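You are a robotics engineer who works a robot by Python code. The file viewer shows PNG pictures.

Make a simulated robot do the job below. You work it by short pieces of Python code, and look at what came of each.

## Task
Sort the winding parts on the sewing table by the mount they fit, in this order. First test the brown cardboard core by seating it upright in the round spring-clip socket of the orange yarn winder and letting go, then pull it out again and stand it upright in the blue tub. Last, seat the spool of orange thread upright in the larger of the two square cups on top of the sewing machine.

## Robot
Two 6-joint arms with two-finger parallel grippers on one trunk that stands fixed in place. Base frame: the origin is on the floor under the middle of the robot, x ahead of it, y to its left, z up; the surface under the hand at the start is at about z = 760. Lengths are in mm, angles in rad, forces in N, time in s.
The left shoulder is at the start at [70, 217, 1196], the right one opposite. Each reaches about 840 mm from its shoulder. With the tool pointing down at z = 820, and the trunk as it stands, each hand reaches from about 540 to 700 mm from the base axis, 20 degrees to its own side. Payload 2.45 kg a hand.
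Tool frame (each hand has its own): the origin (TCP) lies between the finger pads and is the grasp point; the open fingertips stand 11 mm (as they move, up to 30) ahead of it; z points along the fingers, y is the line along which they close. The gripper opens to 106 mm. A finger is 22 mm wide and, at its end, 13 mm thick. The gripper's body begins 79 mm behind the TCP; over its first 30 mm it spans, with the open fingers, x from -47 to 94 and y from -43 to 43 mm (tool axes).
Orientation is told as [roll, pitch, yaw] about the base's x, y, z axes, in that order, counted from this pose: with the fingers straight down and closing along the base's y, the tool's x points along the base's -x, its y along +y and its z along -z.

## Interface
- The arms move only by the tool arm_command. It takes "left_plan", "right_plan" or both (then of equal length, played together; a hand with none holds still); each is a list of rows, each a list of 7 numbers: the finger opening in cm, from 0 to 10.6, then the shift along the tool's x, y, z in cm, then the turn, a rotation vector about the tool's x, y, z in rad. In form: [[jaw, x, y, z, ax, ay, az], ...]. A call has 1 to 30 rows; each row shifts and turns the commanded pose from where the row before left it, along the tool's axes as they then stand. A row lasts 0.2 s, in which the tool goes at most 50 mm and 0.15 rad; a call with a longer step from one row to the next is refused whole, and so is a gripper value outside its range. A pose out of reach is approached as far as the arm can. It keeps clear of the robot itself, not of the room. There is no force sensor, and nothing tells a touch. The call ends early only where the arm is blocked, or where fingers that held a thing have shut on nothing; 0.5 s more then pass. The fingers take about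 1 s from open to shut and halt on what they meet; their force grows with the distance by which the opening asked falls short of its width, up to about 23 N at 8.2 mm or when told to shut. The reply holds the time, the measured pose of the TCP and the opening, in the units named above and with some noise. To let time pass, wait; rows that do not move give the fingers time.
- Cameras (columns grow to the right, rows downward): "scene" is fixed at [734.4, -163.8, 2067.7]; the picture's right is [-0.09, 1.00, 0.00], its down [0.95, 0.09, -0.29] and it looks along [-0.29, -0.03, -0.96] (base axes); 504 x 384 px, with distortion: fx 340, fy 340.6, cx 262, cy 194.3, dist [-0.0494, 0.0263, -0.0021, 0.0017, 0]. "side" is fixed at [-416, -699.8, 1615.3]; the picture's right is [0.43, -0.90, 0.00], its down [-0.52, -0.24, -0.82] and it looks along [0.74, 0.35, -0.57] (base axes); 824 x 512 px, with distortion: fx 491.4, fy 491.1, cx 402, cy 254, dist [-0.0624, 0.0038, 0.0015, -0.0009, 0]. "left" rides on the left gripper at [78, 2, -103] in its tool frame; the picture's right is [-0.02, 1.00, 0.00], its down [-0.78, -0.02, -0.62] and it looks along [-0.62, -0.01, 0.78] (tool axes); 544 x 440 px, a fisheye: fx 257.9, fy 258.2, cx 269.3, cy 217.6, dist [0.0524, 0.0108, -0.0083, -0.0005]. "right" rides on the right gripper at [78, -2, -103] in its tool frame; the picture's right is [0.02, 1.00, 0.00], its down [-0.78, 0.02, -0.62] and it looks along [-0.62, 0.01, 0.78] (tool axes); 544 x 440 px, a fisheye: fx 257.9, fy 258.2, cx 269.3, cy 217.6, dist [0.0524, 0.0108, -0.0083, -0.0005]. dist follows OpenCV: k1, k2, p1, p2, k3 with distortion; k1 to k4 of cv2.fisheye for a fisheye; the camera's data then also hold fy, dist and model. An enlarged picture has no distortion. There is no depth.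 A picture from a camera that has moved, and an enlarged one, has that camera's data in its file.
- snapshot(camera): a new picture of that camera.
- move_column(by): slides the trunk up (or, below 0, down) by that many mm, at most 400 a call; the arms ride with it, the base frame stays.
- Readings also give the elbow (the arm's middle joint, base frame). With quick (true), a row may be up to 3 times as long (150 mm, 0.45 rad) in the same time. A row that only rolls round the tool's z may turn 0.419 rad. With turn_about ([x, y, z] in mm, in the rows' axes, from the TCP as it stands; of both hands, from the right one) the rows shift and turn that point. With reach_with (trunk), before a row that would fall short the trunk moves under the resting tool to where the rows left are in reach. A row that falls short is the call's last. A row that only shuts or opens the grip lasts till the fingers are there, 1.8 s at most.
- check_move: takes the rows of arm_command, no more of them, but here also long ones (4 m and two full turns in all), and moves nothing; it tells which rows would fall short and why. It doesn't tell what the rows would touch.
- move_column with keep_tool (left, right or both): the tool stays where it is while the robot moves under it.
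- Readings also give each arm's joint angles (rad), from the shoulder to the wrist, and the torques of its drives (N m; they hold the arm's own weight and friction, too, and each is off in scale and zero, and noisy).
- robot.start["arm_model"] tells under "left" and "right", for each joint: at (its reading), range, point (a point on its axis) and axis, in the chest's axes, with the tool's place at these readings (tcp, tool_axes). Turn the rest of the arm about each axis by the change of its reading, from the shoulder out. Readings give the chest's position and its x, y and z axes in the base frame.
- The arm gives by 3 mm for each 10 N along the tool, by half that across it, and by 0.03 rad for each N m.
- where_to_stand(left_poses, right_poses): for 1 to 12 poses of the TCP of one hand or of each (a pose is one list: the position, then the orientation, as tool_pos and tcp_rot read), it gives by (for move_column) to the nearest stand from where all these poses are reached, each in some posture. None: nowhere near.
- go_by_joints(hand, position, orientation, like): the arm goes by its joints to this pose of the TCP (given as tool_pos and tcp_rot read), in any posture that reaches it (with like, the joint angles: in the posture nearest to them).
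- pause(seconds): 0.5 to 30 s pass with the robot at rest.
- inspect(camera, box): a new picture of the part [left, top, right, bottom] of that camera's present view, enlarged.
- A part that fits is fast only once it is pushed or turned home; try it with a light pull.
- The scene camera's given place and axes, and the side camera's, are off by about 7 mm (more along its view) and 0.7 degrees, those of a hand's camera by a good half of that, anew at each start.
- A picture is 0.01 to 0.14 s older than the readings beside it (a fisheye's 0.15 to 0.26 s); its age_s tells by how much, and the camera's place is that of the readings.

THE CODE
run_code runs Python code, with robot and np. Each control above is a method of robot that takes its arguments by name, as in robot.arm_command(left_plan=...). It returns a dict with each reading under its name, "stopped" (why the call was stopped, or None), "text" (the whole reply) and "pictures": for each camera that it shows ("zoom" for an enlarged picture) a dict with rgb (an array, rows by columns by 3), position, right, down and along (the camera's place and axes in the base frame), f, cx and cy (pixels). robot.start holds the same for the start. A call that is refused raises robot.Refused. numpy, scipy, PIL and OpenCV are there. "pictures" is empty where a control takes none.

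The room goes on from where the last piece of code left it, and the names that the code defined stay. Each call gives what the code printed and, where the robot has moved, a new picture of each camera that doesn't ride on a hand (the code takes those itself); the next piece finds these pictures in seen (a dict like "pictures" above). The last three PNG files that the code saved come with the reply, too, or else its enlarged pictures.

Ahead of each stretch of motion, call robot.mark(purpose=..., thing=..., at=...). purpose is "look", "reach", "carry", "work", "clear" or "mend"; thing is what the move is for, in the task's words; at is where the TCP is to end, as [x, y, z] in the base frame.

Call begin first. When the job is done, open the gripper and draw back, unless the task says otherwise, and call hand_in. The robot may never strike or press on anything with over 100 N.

Request:
begin()

```text
The code runs in /workdir/runs/start0.
t: 0.0
left_tool_pos: [401.1, 336.6, 1184.8]
left_tcp_rot: [0.002, 0.001, 0.0]
left_opening: 106.2
left_joint angles: [0.072, 2.559, 0.0, 1.908, 2.545, -1.361, 0.187]
left_joint torques: [7.36, 6.33, -0.12, -7.58, 0.06, -0.02, 0.0]
left_elbow: [82.1, 381.0, 1446.7]
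right_tool_pos: [330.2, -467.5, 1344.7]
right_tcp_rot: [0.0, 0.001, 0.0]
right_opening: 106.1
right_joint angles: [0.253, 2.431, 0.0, 1.393, 2.391, -1.957, -0.126]
right_joint torques: [6.77, 11.21, 0.57, -3.9, -0.11, -0.05, 0.07]
right_elbow: [40.4, -412.7, 1421.1]
trunk travel left (down, up): [-668.0, 272.0]
chest position: [1.9, -0.3, 1195.3]
chest axes: [[1.0, 0.0, -0.0017], [0.0, 1.0, 0.0004], [0.0017, -0.0004, 1.0]]
at 0 s; pictures: scene, side
```

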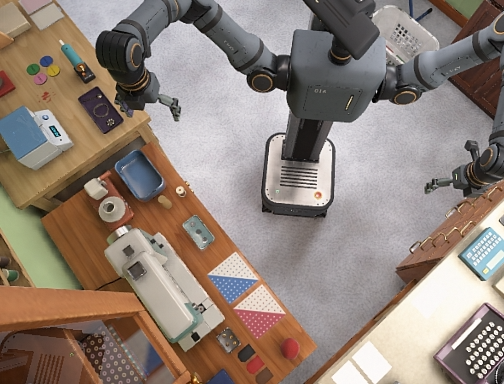

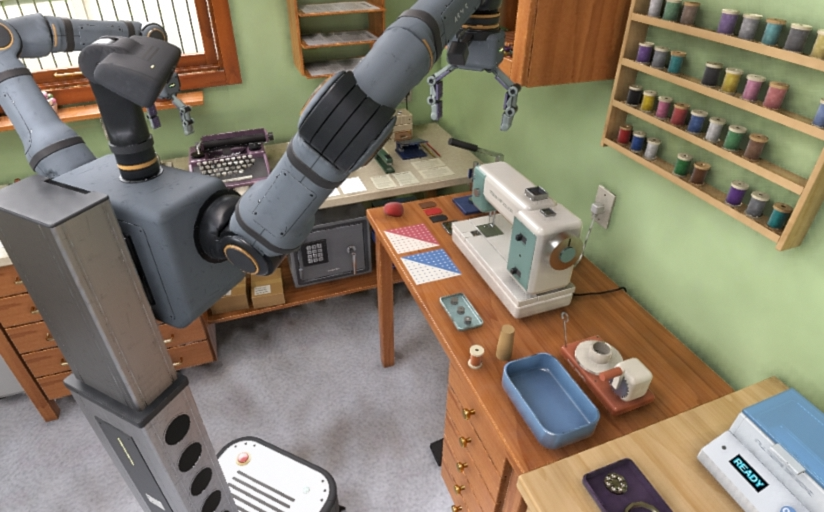

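```python
from PIL import Image
import cv2, json
print(robot.start.keys())
for k,v in robot.start['pictures'].items():
    print(k, {a:(b if a!='rgb' else b.shape) for a,b in v.items()})
print(robot.start['arm_model'])
def save(p,name):
    Image.fromarray(p['rgb']).save(name)
z1=robot.inspect(camera='side',box=[450,290,680,460])['pictures']['zoom']
print({a:(b if a!='rgb' else b.shape) for a,b in z1.items()})
save(z1,'z1.png')
z2=robot.inspect(camera='scene',box=[70,140,220,255])['pictures']['zoom']
save(z2,'z2.png')
z3=robot.inspect(camera='side',box=[470,150,610,260])['pictures']['zoom']
save(z3,'z3.png')
```

```text
dict_keys(['stopped', 'text', 't', 'left_tool_pos', 'left_tcp_rot', 'left_opening', 'left_joint angles', 'left_joint torques', 'left_elbow', 'right_tool_pos', 'right_tcp_rot', 'right_opening', 'right_joint angles', 'right_joint torques', 'right_elbow', 'trunk travel left (down, up)', 'chest position', 'chest axes', 'pictures', 'arm_model'])
scene {'position': array([ 734.4, -163.8, 2067.7]), 'right': array([-0.0912,  0.9958,  0.    ]), 'down': array([ 0.9518,  0.0872, -0.2939]), 'along': array([-0.2927, -0.0268, -0.9558]), 'f': 340.0, 'cx': 262.0, 'cy': 194.3, 'fy': 340.6, 'dist': array([-0.0494,  0.0263, -0.0021,  0.0017,  0.    ]), 'model': 'radial', 'age_s': 0.088, 'rgb': (384, 504, 3)}
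right {'position': array([ 253.1, -468.9, 1447. ]), 'right': array([-2.260e-02,  9.998e-01, -5.000e-04]), 'down': array([0.784 , 0.0181, 0.6206]), 'along': array([ 0.6205,  0.0136, -0.7842]), 'f': 257.9, 'cx': 269.3, 'cy': 217.6, 'fy': 258.2, 'dist': array([ 0.0524,  0.0108, -0.0083, -0.0005]), 'model': 'fisheye', 'age_s': 0.185, 'rgb': (440, 544, 3)}
left {'position': array([ 325.2,  338.8, 1289.3]), 'right': array([ 2.270e-02,  9.998e-01, -5.000e-04]), 'down': array([ 0.7826, -0.0175,  0.6222]), 'along': array([ 0.6221, -0.0146, -0.7828]), 'f': 257.9, 'cx': 269.3, 'cy': 217.6, 'fy': 258.2, 'dist': array([ 0.0524,  0.0108, -0.0083, -0.0005]), 'model': 'fisheye', 'age_s': 0.198, 'rgb': (440, 544, 3)}
side {'position': array([-416. , -699.8, 1615.3]), 'right': array([ 0.4263, -0.9046,  0.    ]), 'down': array([-0.5172, -0.2438, -0.8204]), 'along': array([ 0.7421,  0.3498, -0.5718]), 'f': 491.4, 'cx': 402.0, 'cy': 254.0, 'fy': 491.1, 'dist': array([-0.0624,  0.0038,  0.0015, -0.0009,  0.    ]), 'model': 'radial', 'age_s': 0.106, 'rgb': (512, 824, 3)}
{'left': {'at': [0.07226, 2.55795, 0.0, 1.9073, 2.54504, -1.36153, 0.18675], 'range': [[-1.15192, 2.96706], [-0.40143, 2.56563], [0.0, 0.0], [0.03491, 2.51327], [-2.86234, 2.86234], [-2.00713, 0.95993], [-3.00197, 3.00197]], 'point': [[68.0, 148.1, 0.5], [68.0, 217.1, 0.5], [62.5, 266.4, 74.7], [79.1, 381.2, 250.2], [186.4, 377.9, 253.0], [397.2, 337.9, 208.1], [397.4, 337.9, 153.1]], 'axis': [[0.0, -1.0, 0.0004], [0.9973, 0.0, 0.0739], [0.0, 0.0, 0.0], [0.0407, 0.8342, -0.5499], [-0.9617, 0.1821, 0.205], [-0.186, -0.9825, 0.0], [-0.0029, 0.0006, 1.0]], 'slides': [False, False, False, False, False, False, False], 'tcp': [397.8, 337.8, -8.9], 'tool_axes': [[-1.0, 0.0004, -0.0029], [0.0004, 1.0, -0.0006], [0.0029, -0.0006, -1.0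]]}, 'right': {'at': [0.25342, 2.43124, 0.0, 1.39207, 2.39145, -1.95599, -0.12601], 'range': [[-1.15192, 2.96706], [-0.40143, 2.56563], [0.0, 0.0], [0.03491, 2.51327], [-2.86234, 2.86234], [-2.00713, 0.95993], [-3.00197, 3.00197]], 'point': [[68.0, -147.2, 0.6], [68.0, -216.2, 0.6], [50.9, -274.4, 66.2], [39.7, -410.2, 226.5], [123.7, -441.1, 285.6], [325.0, -466.5, 368.6], [325.2, -466.5, 313.6]], 'axis': [[0.0, -1.0, 0.0004], [-0.9676, -0.0001, -0.2523], [0.0, 0.0, 0.0], [-0.1645, 0.7584, 0.6307], [0.9182, -0.1158, 0.3788], [-0.1252, -0.9921, 0.0004], [0.0031, -0.0008, -1.0]], 'slides': [False, False, False, False, False, False, False], 'tcp': [325.7, -466.7, 151.7], 'tool_axes': [[-1.0, -0.0004, -0.0031], [-0.0004, 1.0, -0.0008], [0.0031, -0.0008, -1.0]]}}
{'position': array([-416. , -699.8, 1615.3]), 'right': array([ 0.4263, -0.9046,  0.    ]), 'down': array([-0.5172, -0.2438, -0.8204]), 'along': array([ 0.7421,  0.3498, -0.5718]), 'f': 1423.5, 'cx': -73.9, 'cy': -104.5, 'age_s': 0.106, 'rgb': (511, 824, 3)}
at 0 s; pictures: z1.png, z2.png, z3.png
```

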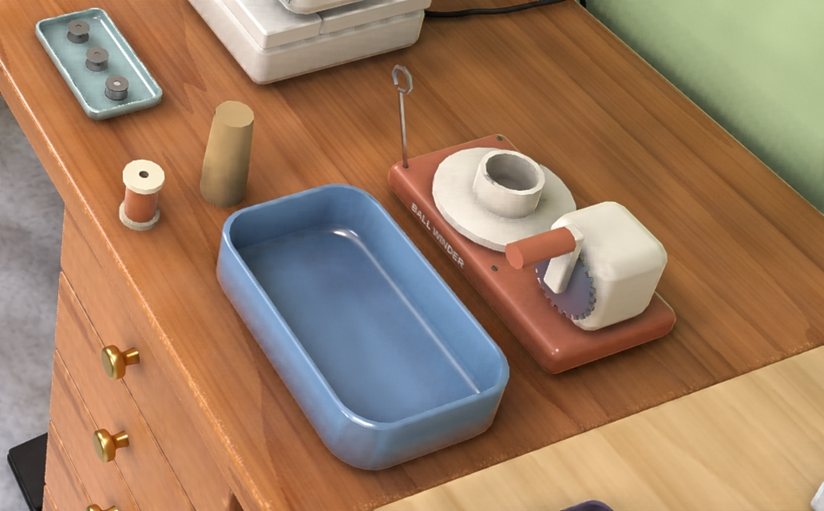

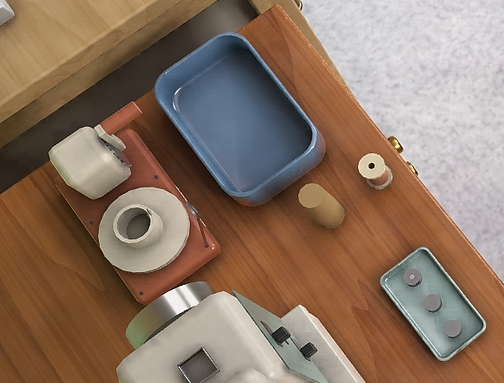

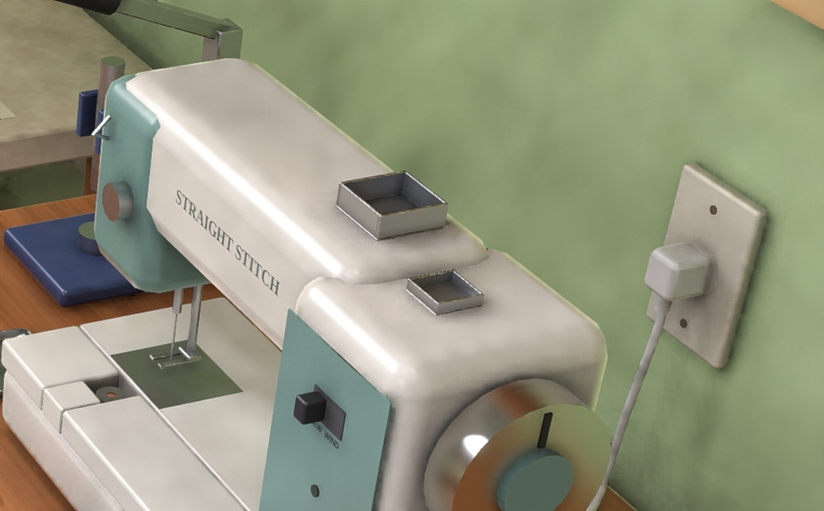

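```python
def ray(p,u,v):
    if 'dist' in p and p.get('model') is not None:
        K=np.array([[p['f'],0,p['cx']],[0,p.get('fy',p['f']),p['cy']],[0,0,1.]])
        pt=np.array([[[u,v]]],float)
        if p['model']=='fisheye':
            xy=cv2.fisheye.undistortPoints(pt,K,np.array(p['dist'],float)).ravel()
        else:
            xy=cv2.undistortPoints(pt,K,np.array(p['dist'],float)).ravel()
    else:
        xy=np.array([(u-p['cx'])/p['f'],(v-p['cy'])/p['f']])
    d=p['right']*xy[0]+p['down']*xy[1]+p['along']
    return np.array(p['position'],float), d/np.linalg.norm(d)
def proj(p,X):
    X=np.atleast_2d(np.array(X,float))-p['position']
    c=np.stack([X@p['right'],X@p['down'],X@p['along']],1)
    if 'dist' in p and p.get('model') is not None:
        K=np.array([[p['f'],0,p['cx']],[0,p.get('fy',p['f']),p['cy']],[0,0,1.]])
        if p['model']=='fisheye':
            o,_=cv2.fisheye.projectPoints(c.reshape(-1,1,3),np.zeros(3),np.zeros(3),K,np.array(p['dist'],float))
        else:
            o,_=cv2.projectPoints(c.reshape(-1,1,3),np.zeros(3),np.zeros(3),K,np.array(p['dist'],float))
        return o.reshape(-1,2)
    return np.stack([c[:,0]/c[:,2]*p['f']+p['cx'],c[:,1]/c[:,2]*p['f']+p['cy']],1)
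def tri(obs):
    A=np.zeros((3,3));b=np.zeros(3);rs=[]
    for p,u,v in obs:
        o,d=ray(p,u,v);M=np.eye(3)-np.outer(d,d);A+=M;b+=M@o;rs.append((o,M))
    X=np.linalg.solve(A,b)
    return X.round(1),[round(float(np.linalg.norm(M@(X-o))),1) for o,M in rs]
def onz(p,u,v,z):
    o,d=ray(p,u,v);return (o+d*(z-o[2])/d[2]).round(1)
def up(p,name,s=2):
    im=Image.fromarray(p['rgb']);im.resize((im.width*s,im.height*s),Image.LANCZOS).save(name)
print('core top',tri([(z1,234,114),(z2,311,195)]))
print('spool top',tri([(z1,143.5,174),(z2,371.5,165.5)]))
print('socket top',tri([(z1,512,171),(z2,133,223)]))
a1=robot.inspect(camera='side',box=[445,305,565,380])['pictures']['zoom'];save(a1,'a1.png')
a2=robot.inspect(camera='scene',box=[135,165,205,218])['pictures']['zoom'];up(a2,'a2.png')
a3=robot.inspect(camera='scene',box=[95,230,175,290])['pictures']['zoom'];up(a3,'a3.png')
```

```text
core top (array([ 413.7, -571.3,  848.4]), [0.2, 0.2])
spool top (array([ 360.9, -519.3,  809.5]), [0.1, 0.1])
socket top (array([ 460.8, -774.3,  831.5]), [0.3, 0.3])
at 0 s; pictures: a1.png, a2.png, a3.png
```

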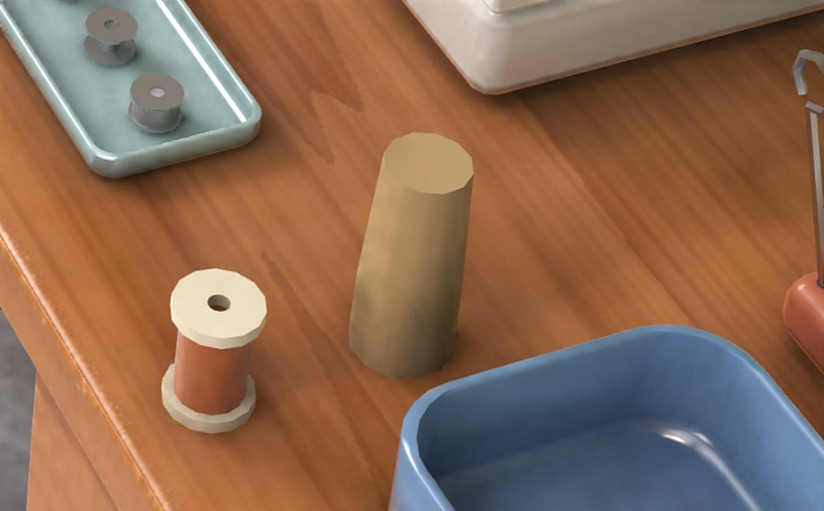

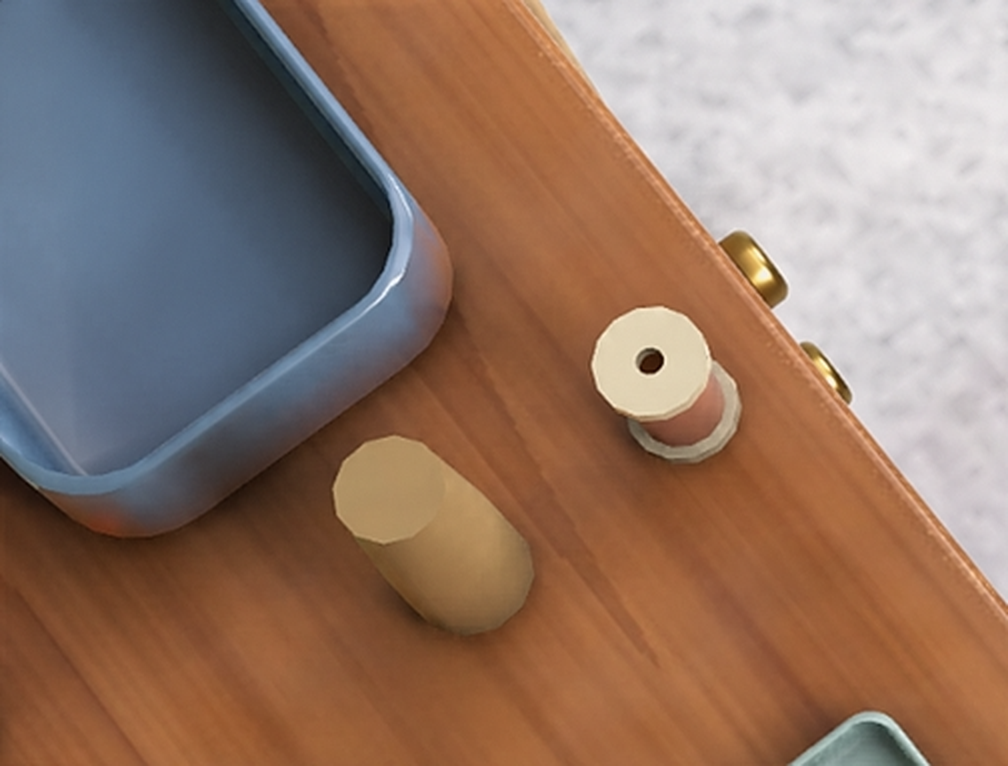

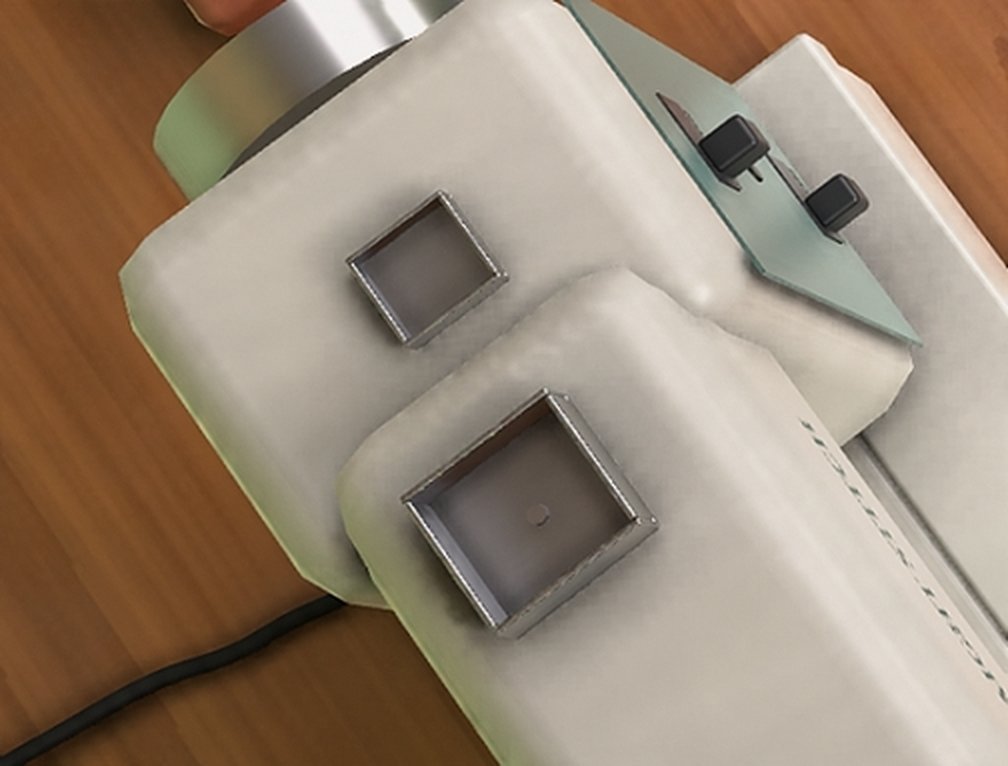

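```python
b1=robot.inspect(camera='side',box=[545,310,675,391])['pictures']['zoom'];save(b1,'b1.png')
b2=robot.inspect(camera='scene',box=[78,175,148,228])['pictures']['zoom'];up(b2,'b2.png')
b3=robot.inspect(camera='side',box=[500,170,590,226])['pictures']['zoom'];save(b3,'b3.png')
```

```text
at 0 s; pictures: b1.png, b2.png, b3.png
```

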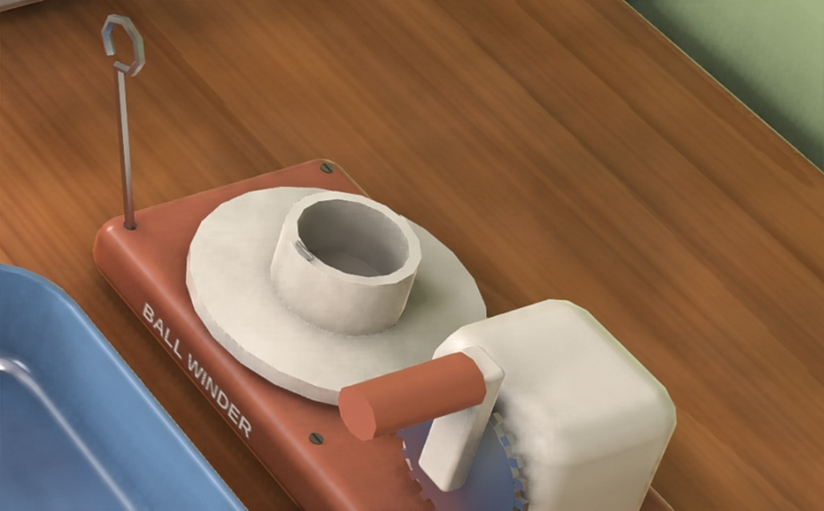

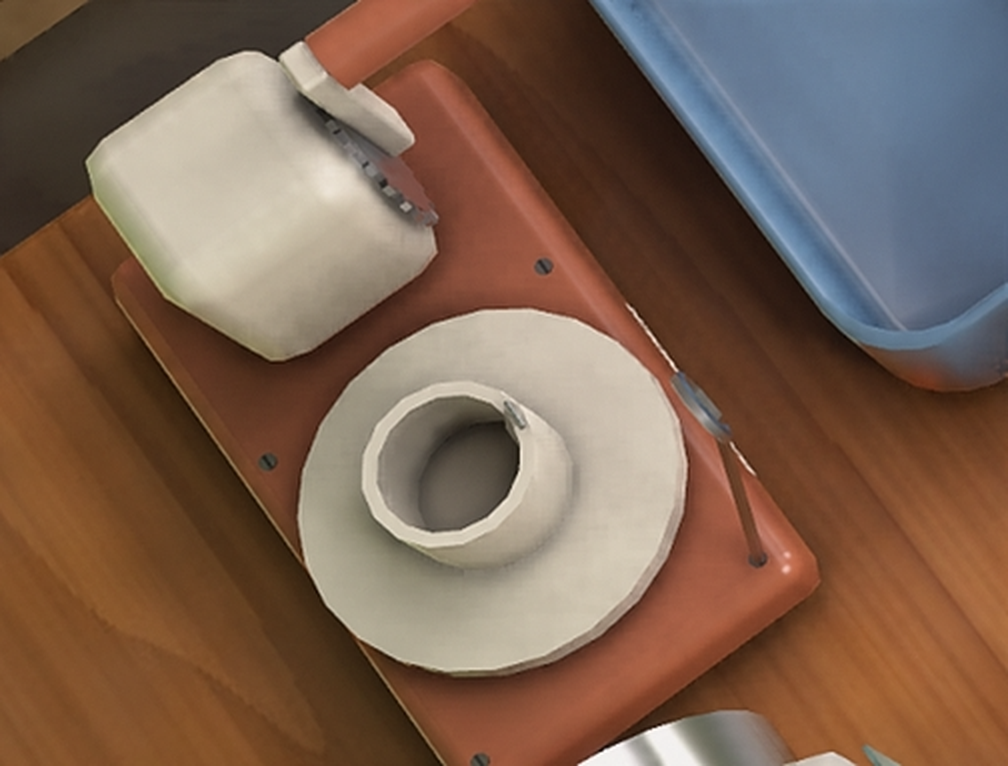

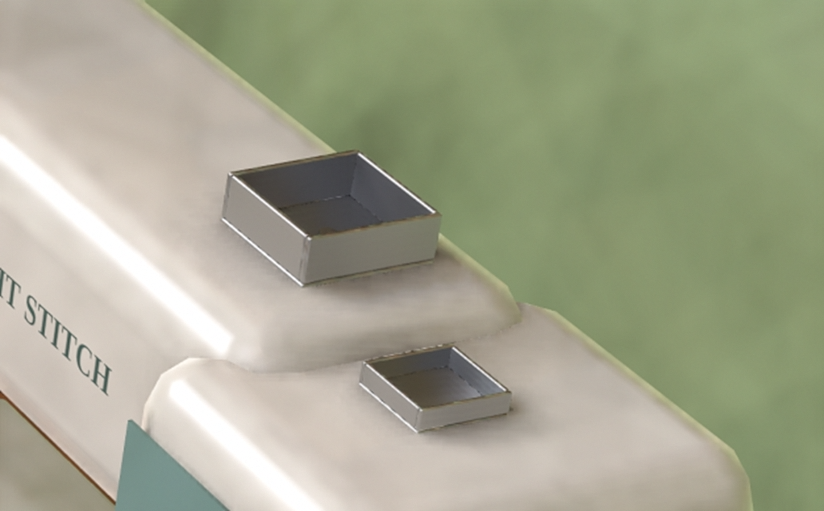

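```python
h=lambda u,v:((u+.5)/2-.5,(v+.5)/2-.5)
cup=[tri([(b3,*s),(a3,*h(*c))]) for s,c in [((307,237),(546,389)),((229,174),(640,518)),((358,151),(497,631)),((441,214),(402,499))]]
print(cup); C=np.array([c[0] for c in cup]);print(C.mean(0),np.linalg.norm(C-np.roll(C,1,0),axis=1))
print('cup base',tri([(b3,303,286),(a3,*h(566,396))]),tri([(b3,222,219),(a3,*h(658,524))]))
cup2=[tri([(b3,*s),(a3,*h(*c))]) for s,c in [((420,408),(441,190)),((361,362),(502,274)),((453,345),(407,345)),((512,392),(346,260))]]
C2=np.array([c[0] for c in cup2]);print(cup2,np.linalg.norm(C2-np.roll(C2,1,0),axis=1))
ct=tri([(a1,428,163),(a2,*h(390,489))]);print('core top',ct)
print('core bottom',tri([(a1,403,337),(a2,*h(467,570))]))
st=tri([(a1,219,303),(a2,*h(650,361))]);print('spool top',st)
print('spool bottom',tri([(a1,208,399),(a2,*h(685,410))]))
so=tri([(b1,353,236),(b2,*h(449,463))]);print('socket',so)
print('screw',tri([(b1,317,438),(b2,*h(544,266))]),tri([(b1,327,168),(b2,*h(480,761))]),'wire foot',tri([(b1,130,227),(b2,*h(758,560))]),'wire top',tri([(b1,118,17),(b2,*h(690,395))]))
def dia(p,a,b,z): return np.linalg.norm(onz(p,*a,z)-onz(p,*b,z))
print('core top d',dia(a1,(383,160),(473,166),ct[0][2]),dia(a2,h(333,489),h(447,489),ct[0][2]))
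print('core bot d',dia(a1,(349,333),(457,341),760))
print('spool d',dia(a1,(171,303),(267,303),st[0][2]),dia(a2,h(591,361),h(711,361),st[0][2]))
print('socket in',dia(b1,(298,232),(409,242),so[0][2]),dia(b2,h(377,463),h(522,463),so[0][2]),'out',dia(b2,h(362,463),h(537,463),so[0][2]))
print('crank end',tri([(z1,515,256),(z2,136,110)]))
for q in [(228,222),(345,186),(506,375),(365,428)]: print('tub',onz(z1,*q,815))
for q in [(317,147),(240,197),(156,82),(232,33)]: print('tub',onz(z2,*q,815))
up(robot.start['pictures']['right'],'r.png');up(robot.start['pictures']['scene'],'s.png',3);up(robot.start['pictures']['side'],'sd.png',2)
```

```text
[(array([ 663.8, -540.2, 1058.1]), [1.3, 1.3]), (array([ 691.6, -512.3, 1057.8]), [1.6, 1.6]), (array([ 720.4, -541.1, 1057.7]), [1.8, 1.8]), (array([ 692.4, -569.6, 1057.9]), [1.7, 1.7])]
[ 692.05  -540.8   1057.875] [41.01658201 39.38705371 40.72947336 39.95359809]
cup base (array([ 664.1, -541. , 1043.2]), [1.7, 1.7]) (array([ 692. , -512.4, 1043.8]), [1.5, 1.5])
[(array([ 617.1, -582.5, 1040.5]), [1.5, 1.5]), (array([ 636. , -563.5, 1039.8]), [1.4, 1.4]), (array([ 655.2, -583.4, 1039.8]), [1.7, 1.7]), (array([ 636.2, -602.4, 1040.1]), [1.6, 1.6])] [27.58586595 26.80858072 27.65230551 26.87173236]
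core top (array([ 413.9, -571.3,  848.2]), [0.4, 0.4])
core bottom (array([ 413.7, -572.9,  766.3]), [0.3, 0.3])
spool top (array([ 360.9, -519.6,  809. ]), [0.1, 0.1])
spool bottom (array([ 360.7, -520.2,  763. ]), [0.1, 0.1])
socket (array([ 460.9, -774.2,  831.3]), [0.7, 0.7])
screw (array([ 394.2, -778.1,  795.2]), [0.5, 0.5]) (array([ 534.5, -764.4,  795.5]), [0.4, 0.4]) wire foot (array([ 471.9, -701.1,  793.8]), [0.2, 0.2]) wire top (array([ 454.1, -679.3,  906. ]), [0.3, 0.3])
core top d 29.637982387470284 30.021658848238193
core bot d 37.41456935473129
spool d 32.07319753314289 32.93690938749421
socket in 38.67622008418089 39.05713763193609 out 47.09670901453729
crank end (array([ 337.2, -782.1,  869.5]), [0.2, 0.2])
tub [ 335.8 -592.4  815. ]
tub [ 409.  -663.2  815. ]
tub [ 283.7 -794.9  815. ]
tub [ 203.4 -718.3  815. ]
tub [ 345.6 -585.8  815. ]
tub [ 414.8 -664.6  815. ]
tub [ 281.5 -794.   815. ]
tub [ 209.5 -715.4  815. ]
at 0 s; pictures: r.png, s.png, sd.png
```

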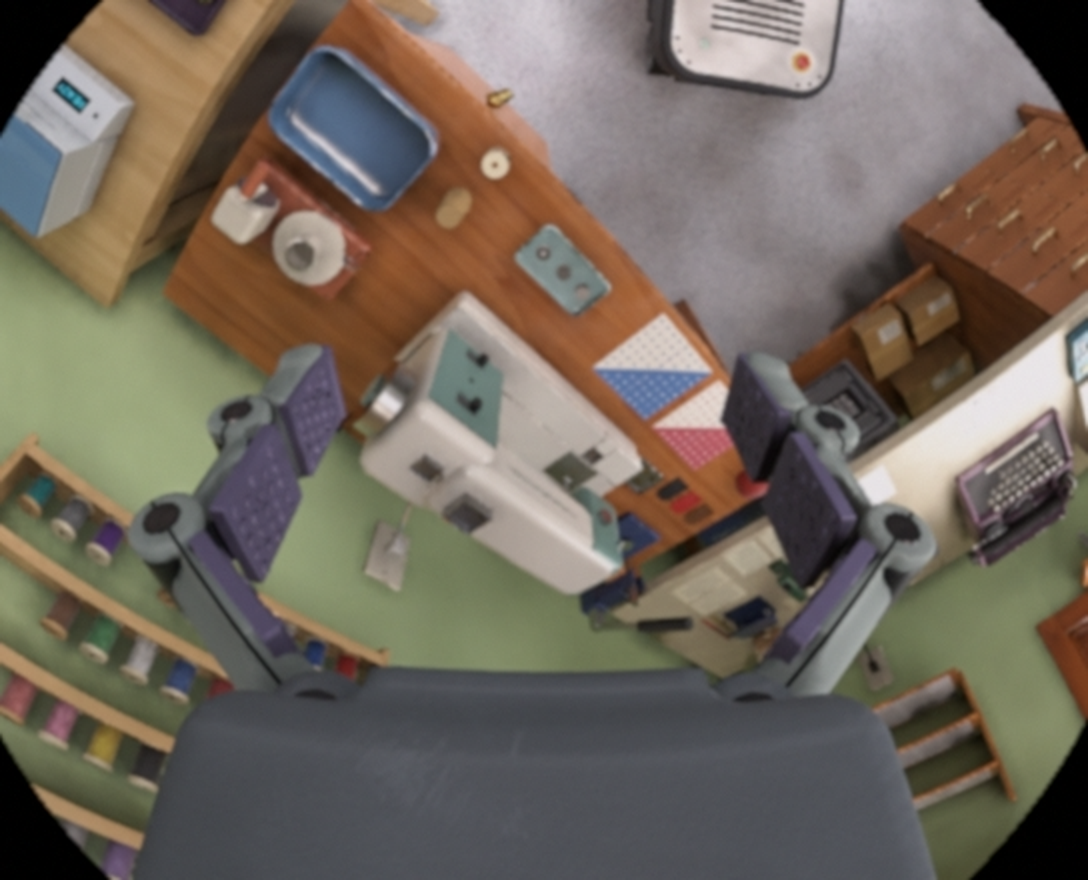

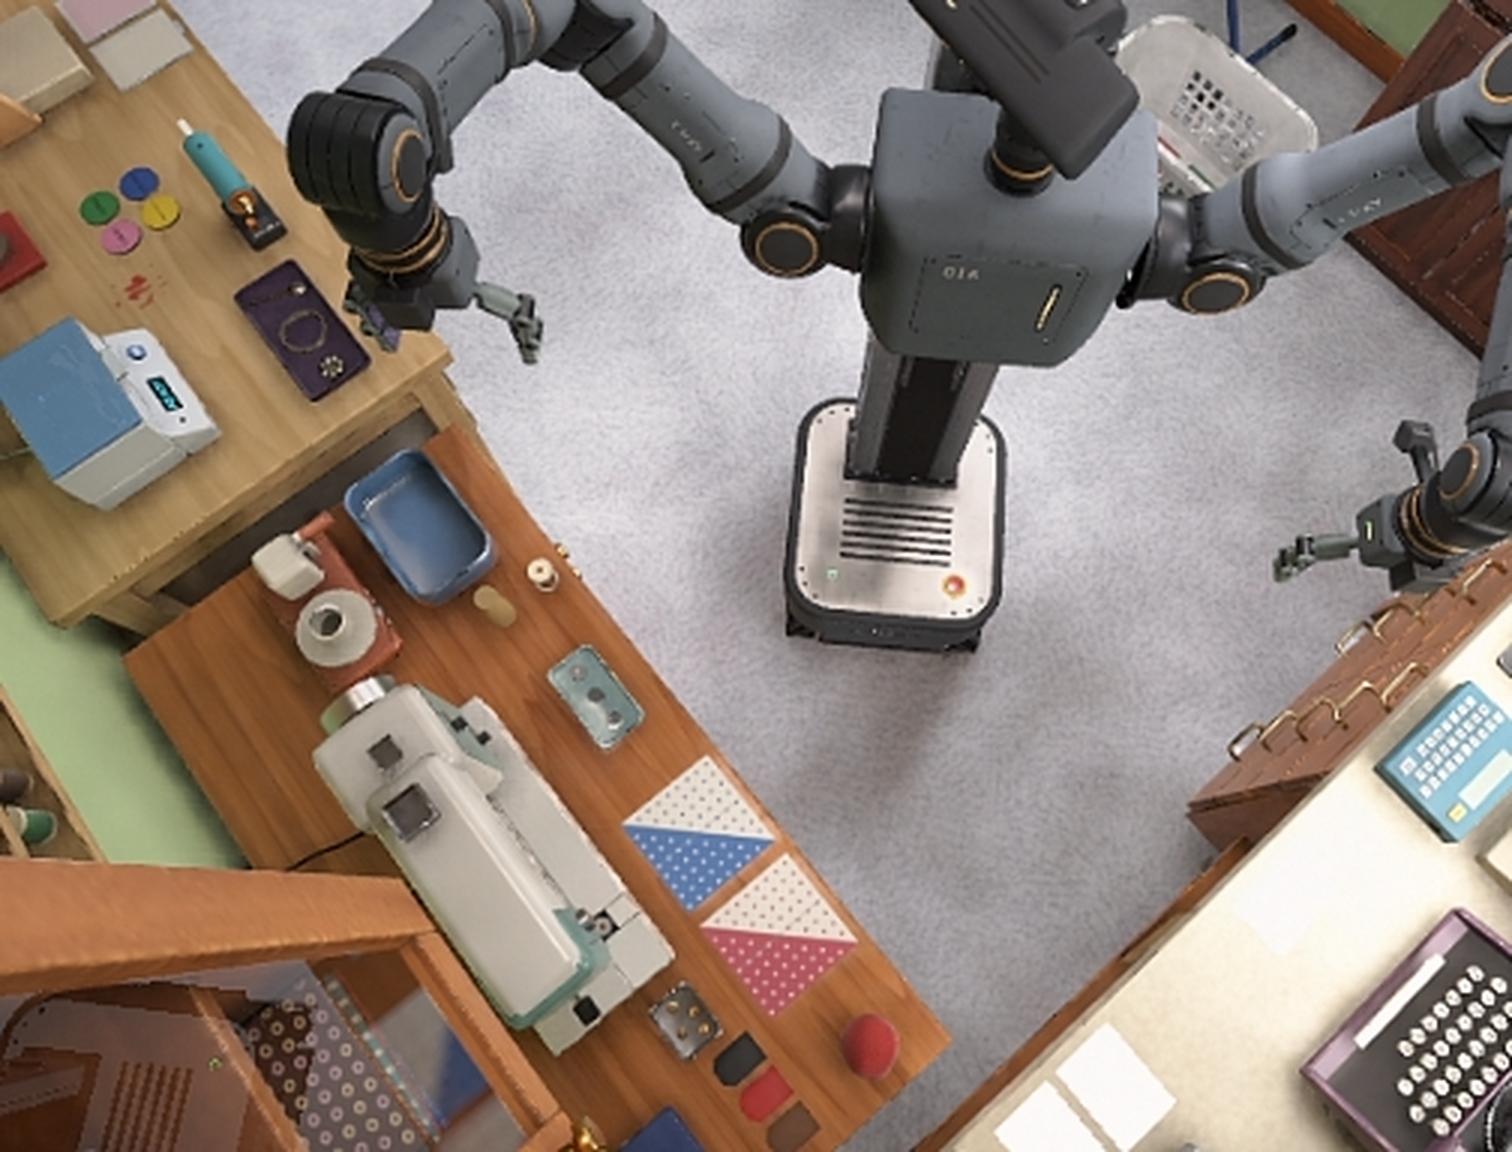

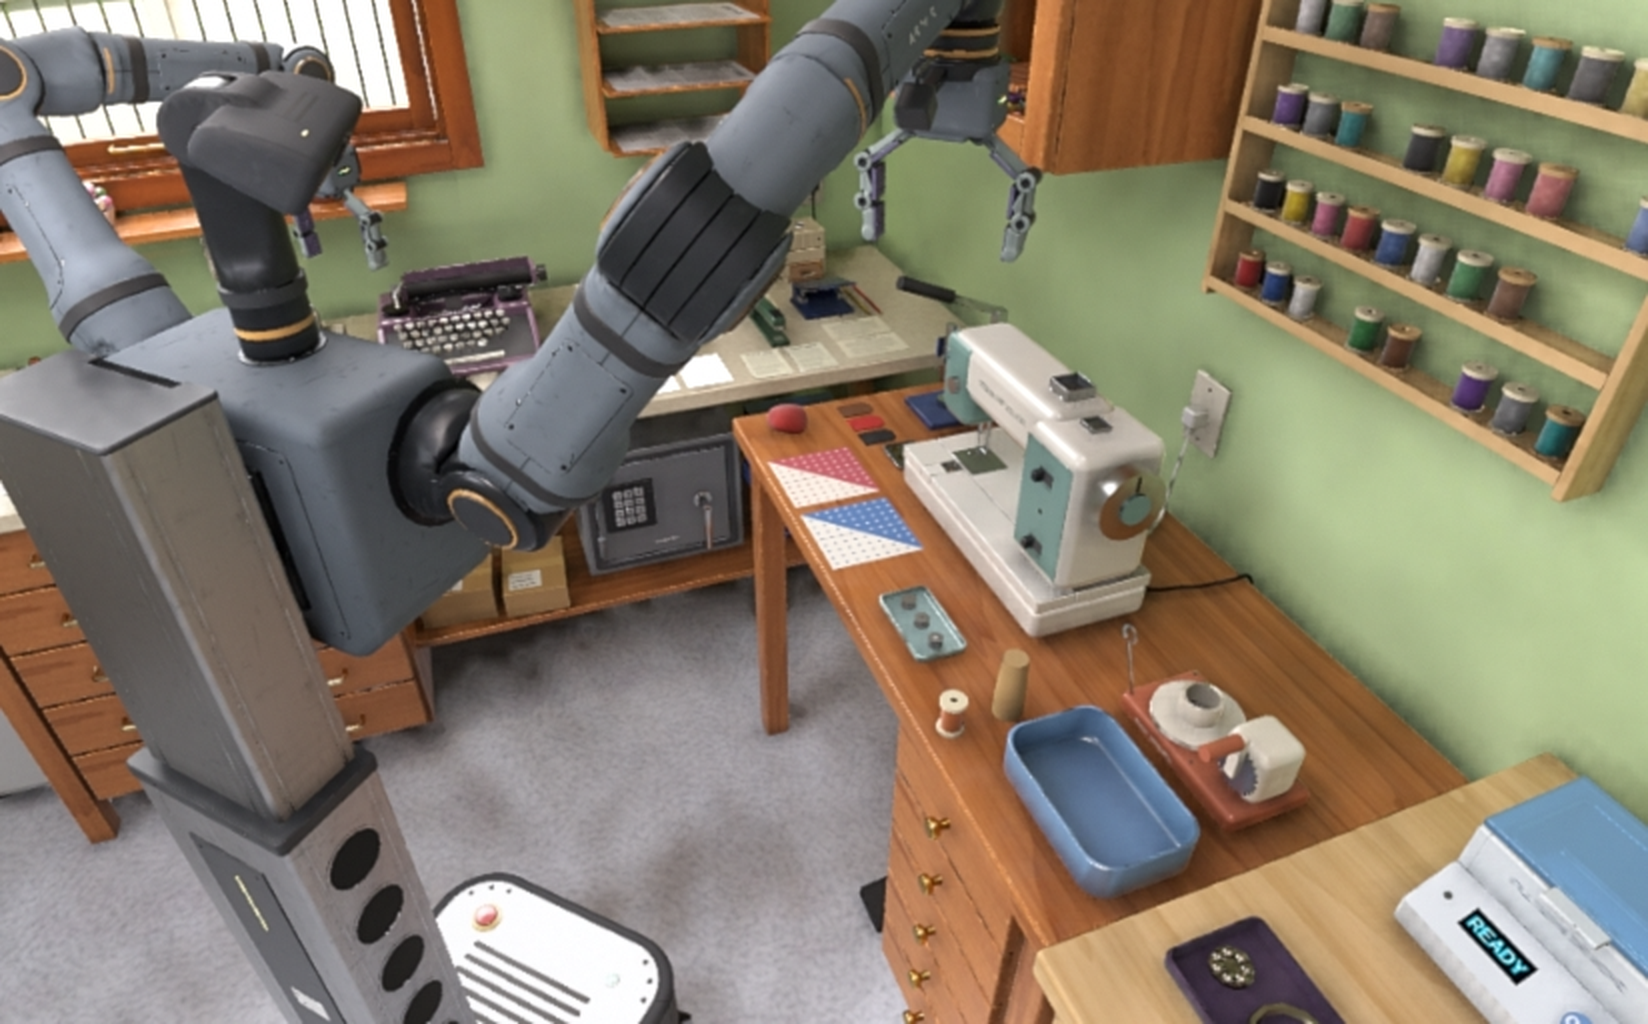

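```python
from scipy.spatial.transform import Rotation as Rot
from scipy.optimize import least_squares
S=robot.start['pictures']
print('cabinet corner',tri([(S['side'],1045/2,172/2),(S['scene'],405/3,880/3)]))
AM=robot.start['arm_model']['right']
R0=np.diag([-1.,1,-1])
def R_of(rpy): return Rot.from_euler('xyz',rpy).as_matrix()@R0
def rpy_of(R): return Rot.from_matrix(R@R0).as_euler('xyz')
def Rt(yaw,tilt): return R_of([0,-np.radians(tilt),np.radians(yaw)])
chest=np.array(robot.start['chest position']);CA=np.array(robot.start['chest axes']).T
def fk(q,dz=0):
    T=np.eye(4);pts=[]
    for i in range(7):
        a=np.array(AM['axis'][i]);p=np.array(AM['point'][i])
        pts.append(T[:3,:3]@p+T[:3,3])
        if np.linalg.norm(a)<.5: continue
        R=Rot.from_rotvec(a/np.linalg.norm(a)*(q[i]-AM['at'][i])).as_matrix()
        M=np.eye(4);M[:3,:3]=R;M[:3,3]=p-R@p;T=T@M
    P=T[:3,:3]@np.array(AM['tcp'])+T[:3,3];R=T[:3,:3]@np.array(AM['tool_axes']).T
    c=chest+[0,0,dz]
    return CA@P+c,CA@R,np.array(pts)@CA.T+c
def ik(P,R,q0,dz=0):
    idx=[0,1,3,4,5,6]
    def f(x):
        q=np.zeros(7);q[idx]=x;p,r,_=fk(q,dz)
        return np.r_[p-P,200*Rot.from_matrix(r@R.T).as_rotvec()]
    s=least_squares(f,np.array(q0)[idx]);q=np.zeros(7);q[idx]=s.x
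    return q,np.linalg.norm(s.fun)
def interp(Pa,Ra,Pb,Rb,s):
    return Pa+(Pb-Pa)*s, Ra@Rot.from_rotvec(Rot.from_matrix(Ra.T@Rb).as_rotvec()*s).as_matrix()
def simpath(wps,q,P,R,dz=0):
    rg=np.array(AM['range'])
    for name,Pb,Rb in wps:
        Pb=np.array(Pb,float);m=9
        for s in np.linspace(0,1,11)[1:]:
            q,e=ik(*interp(P,R,Pb,Rb,s),q,dz)
            mm=np.minimum(q-rg[:,0],rg[:,1]-q);mm[2]=9;m=min(m,mm.min())
        P,R=Pb,Rb;pts=fk(q,dz)[2]
        print(name,q.round(2),'err',round(e,1),'margin',round(m,2),'elbow',pts[3].round(),'wrist',pts[5].round())
q0=np.array(robot.start['right_joint angles']);P0=np.array(robot.start['right_tool_pos']);Rs=R_of(robot.start['right_tcp_rot'])
for t in (27,32):
  print(t)
  simpath([('pre',[385,-540,930],Rt(-45,t)),('core',[414,-571,835],Rt(-45,t)),('up',[414,-571,950],Rt(-45,t)),('ab',[461,-774,930],Rt(-45,t)),('seat',[461,-774,870],Rt(-45,t)),('tub',[310,-690,840],Rt(-45,t)),('spool',[361,-520,808],Rt(-45,35)),('up',[500,-520,1130],Rt(-30,35)),('abcup',[692,-541,1130],Rt(-30,35)),('cup',[692,-541,1092],Rt(-30,35))],q0,P0,Rs)
g1=robot.inspect(camera='side',box=[380,10,590,140])['pictures']['zoom'];save(g1,'g1.png')
g2=robot.inspect(camera='scene',box=[410,130,504,205])['pictures']['zoom'];up(g2,'g2.png')
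g3=robot.inspect(camera='scene',box=[100,55,194,130])['pictures']['zoom'];up(g3,'g3.png')
```

```text
cabinet corner (array([ 753.3, -454.7, 1285.5]), [7.0, 7.0])
27
pre [-0.23  1.57  0.    1.89  1.06 -1.41  1.25] err 65.4 margin -0.21 elbow [  99. -514. 1189.] wrist [ 406. -442. 1117.]
core [-0.52  1.57  0.    1.73  0.97 -0.93  1.26] err 24.6 margin 0.63 elbow [  96. -514. 1181.] wrist [ 376. -494. 1021.]
up [-0.14  1.57  0.    1.73  1.15 -1.36  1.06] err 51.7 margin 0.65 elbow [  99. -514. 1192.] wrist [ 419. -491. 1145.]
ab [-0.91  1.98  0.    0.86  2.43 -0.65  0.08] err 0.0 margin 0.24 elbow [ 181. -490. 1244.] wrist [ 391. -704. 1123.]
seat [-1.25  2.07  0.    0.74  2.89 -0.54 -0.14] err 0.0 margin -0.1 elbow [ 214. -478. 1212.] wrist [ 391. -704. 1063.]
tub [-0.6   1.57  0.    1.15  1.66 -0.83  0.42] err 77.3 margin 0.06 elbow [  94. -514. 1179.] wrist [ 328. -673. 1021.]
spool [-0.78  1.57  0.    2.02  0.39 -1.05  1.88] err 37.3 margin 0.37 elbow [  91. -514. 1175.] wrist [ 307. -401.  962.]
up [ 0.34  1.57  0.    1.84  1.23 -1.47  0.76] err 4.7 margin 0.47 elbow [  98. -514. 1206.] wrist [ 399. -456. 1310.]
abcup [ 1.28  0.52  0.    0.86  0.1  -1.56  0.1 ] err 0.0 margin 0.18 elbow [ 326. -364. 1150.] wrist [ 584. -479. 1308.]
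cup [ 1.17  0.53  0.    0.92  0.15 -1.52  0.13] err 0.0 margin 0.45 elbow [ 318. -368. 1123.] wrist [ 584. -479. 1270.]
32
pre [-0.28  1.57  0.    1.96  0.92 -1.41  1.38] err 69.6 margin -0.2 elbow [  98. -514. 1188.] wrist [ 396. -419. 1103.]
core [-0.56  1.57  0.    1.78  0.79 -0.92  1.43] err 28.1 margin 0.57 elbow [  95. -514. 1180.] wrist [ 367. -477. 1009.]
up [-0.18  1.57  0.    1.8   1.03 -1.35  1.17] err 58.2 margin 0.63 elbow [  99. -514. 1191.] wrist [ 415. -470. 1134.]
ab [-0.75  1.88  0.    0.99  2.09 -0.56  0.27] err 0.0 margin 0.4 elbow [ 153. -500. 1242.] wrist [ 380. -693. 1114.]
seat [-1.13  2.    0.    0.89  2.65 -0.38 -0.01] err 0.0 margin 0.02 elbow [ 195. -487. 1222.] wrist [ 380. -693. 1054.]
tub [-0.63  1.57  0.    1.22  1.48 -0.75  0.61] err 87.3 margin 0.18 elbow [  94. -514. 1178.] wrist [ 330. -653. 1007.]
spool [-0.78  1.57  0.    2.02  0.39 -1.05  1.88] err 37.3 margin 0.37 elbow [  91. -514. 1175.] wrist [ 307. -401.  962.]
up [ 0.34  1.57  0.    1.84  1.23 -1.47  0.76] err 4.7 margin 0.47 elbow [  98. -514. 1206.] wrist [ 399. -456. 1310.]
abcup [ 1.28  0.52  0.    0.86  0.1  -1.56  0.1 ] err 0.0 margin 0.18 elbow [ 326. -364. 1150.] wrist [ 584. -479. 1308.]
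cup [ 1.17  0.53  0.    0.92  0.15 -1.52  0.13] err 0.0 margin 0.45 elbow [ 318. -368. 1123.] wrist [ 584. -479. 1270.]
at 0 s; pictures: g1.png, g2.png, g3.png
```

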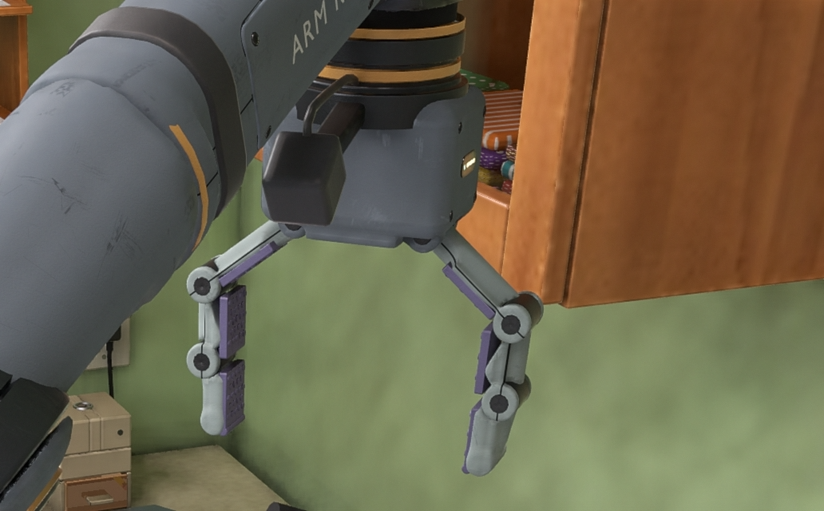

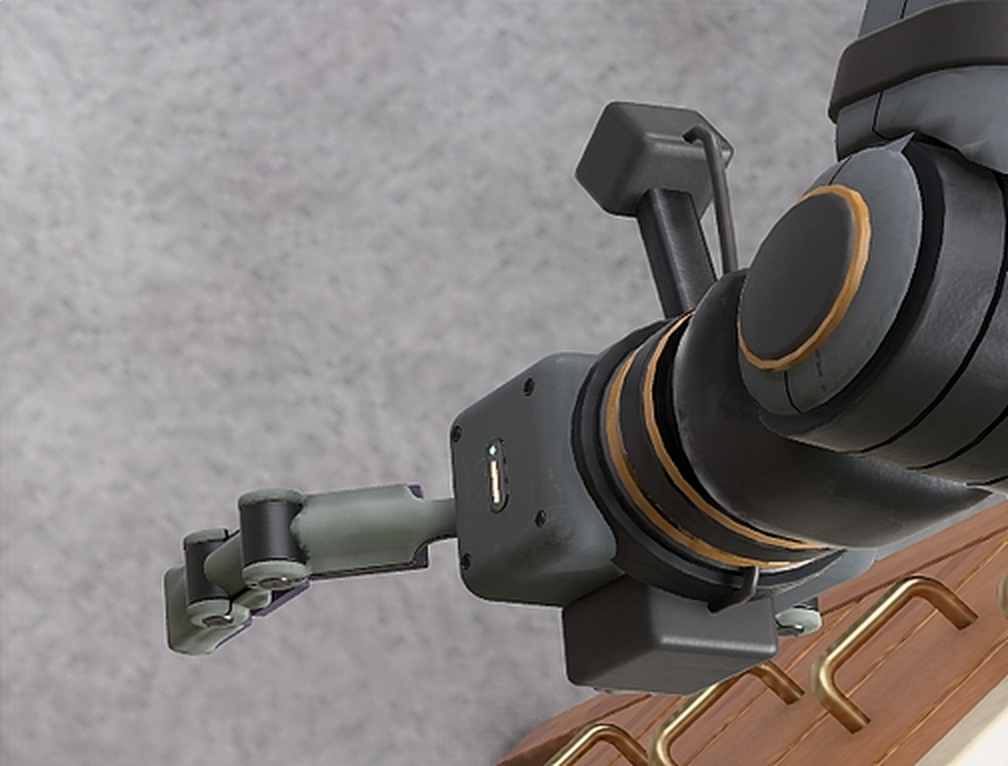

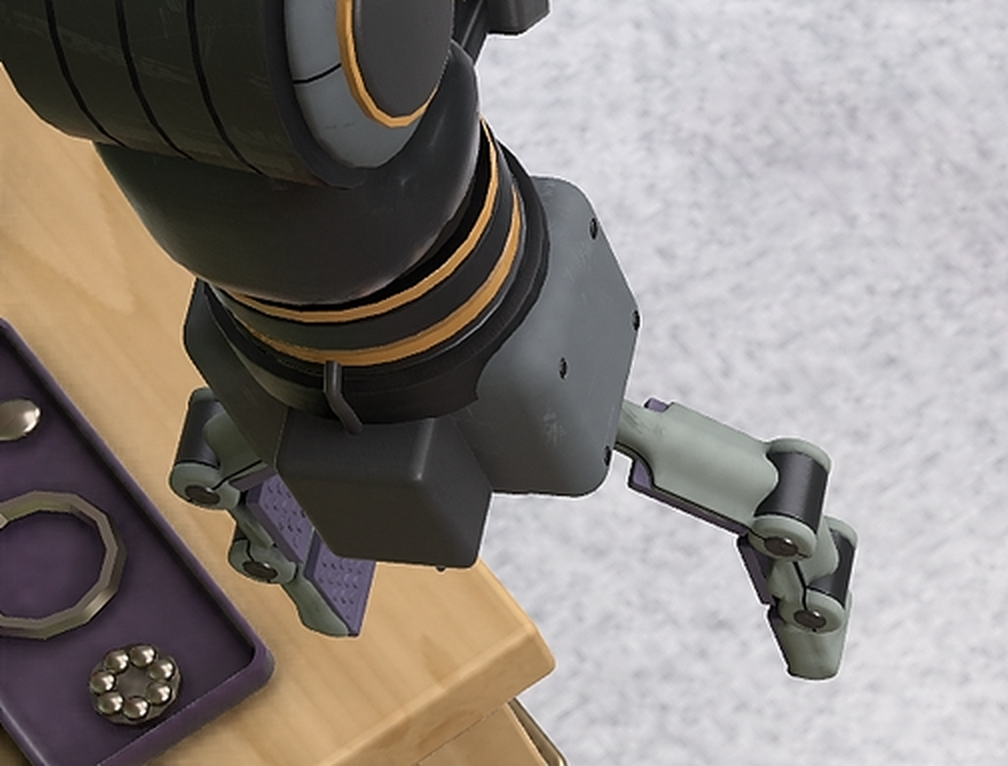

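```python
rg=np.array(AM['range'])
def marg(q):
    mm=np.minimum(q-rg[:,0],rg[:,1]-q);mm[2]=9;return mm.min()
def show(name,P,tilts,yaws,dzs,seed=[-.9,2.1,0,1.2,2.2,-.9,.3]):
    for dz in dzs:
        for t in tilts:
            for y in yaws:
                q,e=ik(np.array(P,float),Rt(y,t),seed,dz)
                if e<.5: print(name,'dz',dz,'tilt',t,'yaw',y,q.round(2),'m',round(marg(q),2))
show('seat',[461,-774,868],[30,36],[-30,-45,-60,-75],[-60,0,60])
show('cup',[692,-541,1092],[30,38],[5,-10,-25,-45,-60],[-100,0,100])
```

```text
seat dz -60 tilt 30 yaw -30 [-0.88  1.91  0.    0.84  2.62 -0.62 -0.39] m 0.24
seat dz -60 tilt 30 yaw -45 [-0.83  1.92  0.    0.94  2.25 -0.58  0.18] m 0.33
seat dz -60 tilt 30 yaw -60 [-0.89  2.    0.    0.95  2.08 -0.61  0.64] m 0.26
seat dz -60 tilt 30 yaw -75 [-1.01  2.1   0.    0.88  2.11 -0.69  0.95] m 0.14
seat dz -60 tilt 36 yaw -30 [-0.64  1.76  0.    0.98  2.24 -0.53 -0.23] m 0.51
seat dz -60 tilt 36 yaw -45 [-0.62  1.78  0.    1.07  1.79 -0.53  0.44] m 0.53
seat dz -60 tilt 36 yaw -60 [-0.76  1.91  0.    1.08  1.67 -0.56  0.93] m 0.39
seat dz -60 tilt 36 yaw -75 [-0.93  2.06  0.    1.02  1.75 -0.64  1.23] m 0.22
seat dz 0 tilt 30 yaw -30 [-1.27  2.02  0.    0.72  3.21 -0.55 -0.69] m -0.35
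seat dz 0 tilt 30 yaw -45 [-1.19  2.03  0.    0.83  2.77 -0.44 -0.08] m -0.03
seat dz 0 tilt 30 yaw -60 [-1.21  2.09  0.    0.84  2.46 -0.46  0.49] m -0.05
seat dz 0 tilt 30 yaw -75 [-1.3   2.17  0.    0.77  2.39 -0.56  0.87] m -0.15
seat dz 0 tilt 36 yaw -30 [-1.14  1.94  0.    0.86  3.17 -0.38 -0.77] m -0.31
seat dz 0 tilt 36 yaw -45 [-1.07  1.96  0.    0.97  2.42 -0.28  0.15] m 0.08
seat dz 0 tilt 36 yaw -60 [-1.11  2.04  0.    0.98  1.97 -0.35  0.89] m 0.04
seat dz 0 tilt 36 yaw -75 [-1.22  2.15  0.    0.91  1.98 -0.48  1.22] m -0.07
seat dz 60 tilt 30 yaw -30 [-1.75  2.15  0.    0.45  3.79 -0.63 -0.88] m -0.92
seat dz 60 tilt 30 yaw -45 [-1.59  2.16  0.    0.62  3.41 -0.43 -0.41] m -0.55
seat dz 60 tilt 30 yaw -60 [-1.57  2.2   0.    0.64  3.01 -0.41  0.21] m -0.42
seat dz 60 tilt 30 yaw -75 [-1.66  2.27  0.    0.53  2.83 -0.53  0.68] m -0.51
seat dz 60 tilt 36 yaw -30 [-1.61  2.1   0.    0.65  3.94 -0.46 -1.16] m -1.08
seat dz 60 tilt 36 yaw -45 [-1.48  2.11  0.    0.79  3.5  -0.23 -0.59] m -0.64
seat dz 60 tilt 36 yaw -60 [-1.48  2.17  0.    0.81  2.61 -0.22  0.54] m -0.32
seat dz 60 tilt 36 yaw -75 [-1.55  2.26  0.    0.71  2.39 -0.38  1.06] m -0.4
cup dz -100 tilt 30 yaw -25 [-1.04  2.67  0.    0.33  2.91 -1.19 -0.01] m -0.1
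cup dz -100 tilt 38 yaw 5 [-0.95  2.54  0.    0.47  3.21 -1.1  -0.7 ] m -0.35
cup dz -100 tilt 38 yaw -10 [-0.79  2.57  0.    0.74  2.94 -0.89 -0.31] m -0.08
cup dz -100 tilt 38 yaw -25 [-0.77  2.62  0.    0.82  2.7  -0.83  0.12] m -0.06
cup dz -100 tilt 38 yaw -45 [-0.85  2.71  0.    0.74  2.51 -0.94  0.6 ] m -0.15
cup dz -100 tilt 38 yaw -60 [-1.02  2.78  0.    0.48  2.49 -1.14  0.82] m -0.22
cup dz 0 tilt 30 yaw 5 [-1.15  2.56  0.    0.42  3.24 -1.09 -0.71] m -0.38
cup dz 0 tilt 30 yaw -10 [-1.    2.57  0.    0.67  3.01 -0.9  -0.34] m -0.15
cup dz 0 tilt 30 yaw -25 [-0.97  2.62  0.    0.74  2.82 -0.85  0.06] m -0.05
cup dz 0 tilt 30 yaw -45 [-1.03  2.69  0.    0.67  2.65 -0.93  0.54] m -0.13
cup dz 0 tilt 30 yaw -60 [-1.19  2.75  0.    0.42  2.64 -1.12  0.79] m -0.18
cup dz 0 tilt 38 yaw 5 [-0.95  2.48  0.    0.77  3.23 -0.81 -0.79] m -0.37
cup dz 0 tilt 38 yaw -10 [-0.85  2.51  0.    0.94  2.93 -0.63 -0.32] m -0.07
cup dz 0 tilt 38 yaw -25 [-0.84  2.57  0.    1.    2.61 -0.59  0.21] m -0.01
cup dz 0 tilt 38 yaw -45 [-0.91  2.68  0.    0.94  2.37 -0.71  0.78] m -0.11
cup dz 0 tilt 38 yaw -60 [-1.02  2.75  0.    0.77  2.36 -0.9   1.03] m -0.19
cup dz 100 tilt 30 yaw 5 [-1.26  2.54  0.    0.54  3.35 -0.89 -0.8 ] m -0.48
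cup dz 100 tilt 30 yaw -10 [-1.15  2.56  0.    0.74  3.11 -0.7  -0.4 ] m -0.25
cup dz 100 tilt 30 yaw -25 [-1.12  2.6   0.    0.81  2.86 -0.64  0.06] m -0.04
cup dz 100 tilt 30 yaw -45 [-1.17  2.68  0.    0.74  2.64 -0.73  0.61] m -0.11
cup dz 100 tilt 30 yaw -60 [-1.29  2.74  0.    0.54  2.61 -0.91  0.88] m -0.17
cup dz 100 tilt 38 yaw 5 [-1.13  2.48  0.    0.8   3.43 -0.65 -0.96] m -0.57
cup dz 100 tilt 38 yaw -10 [-1.04  2.5   0.    0.97  3.11 -0.44 -0.47] m -0.25
cup dz 100 tilt 38 yaw -25 [-1.02  2.56  0.    1.03  2.64 -0.39  0.24] m 0.0
cup dz 100 tilt 38 yaw -45 [-1.08  2.67  0.    0.97  2.3  -0.54  0.92] m -0.1
cup dz 100 tilt 38 yaw -60 [-1.18  2.75  0.    0.8   2.31 -0.74  1.16] m -0.18
at 0 s; pictures: none, as the robot has not moved
```

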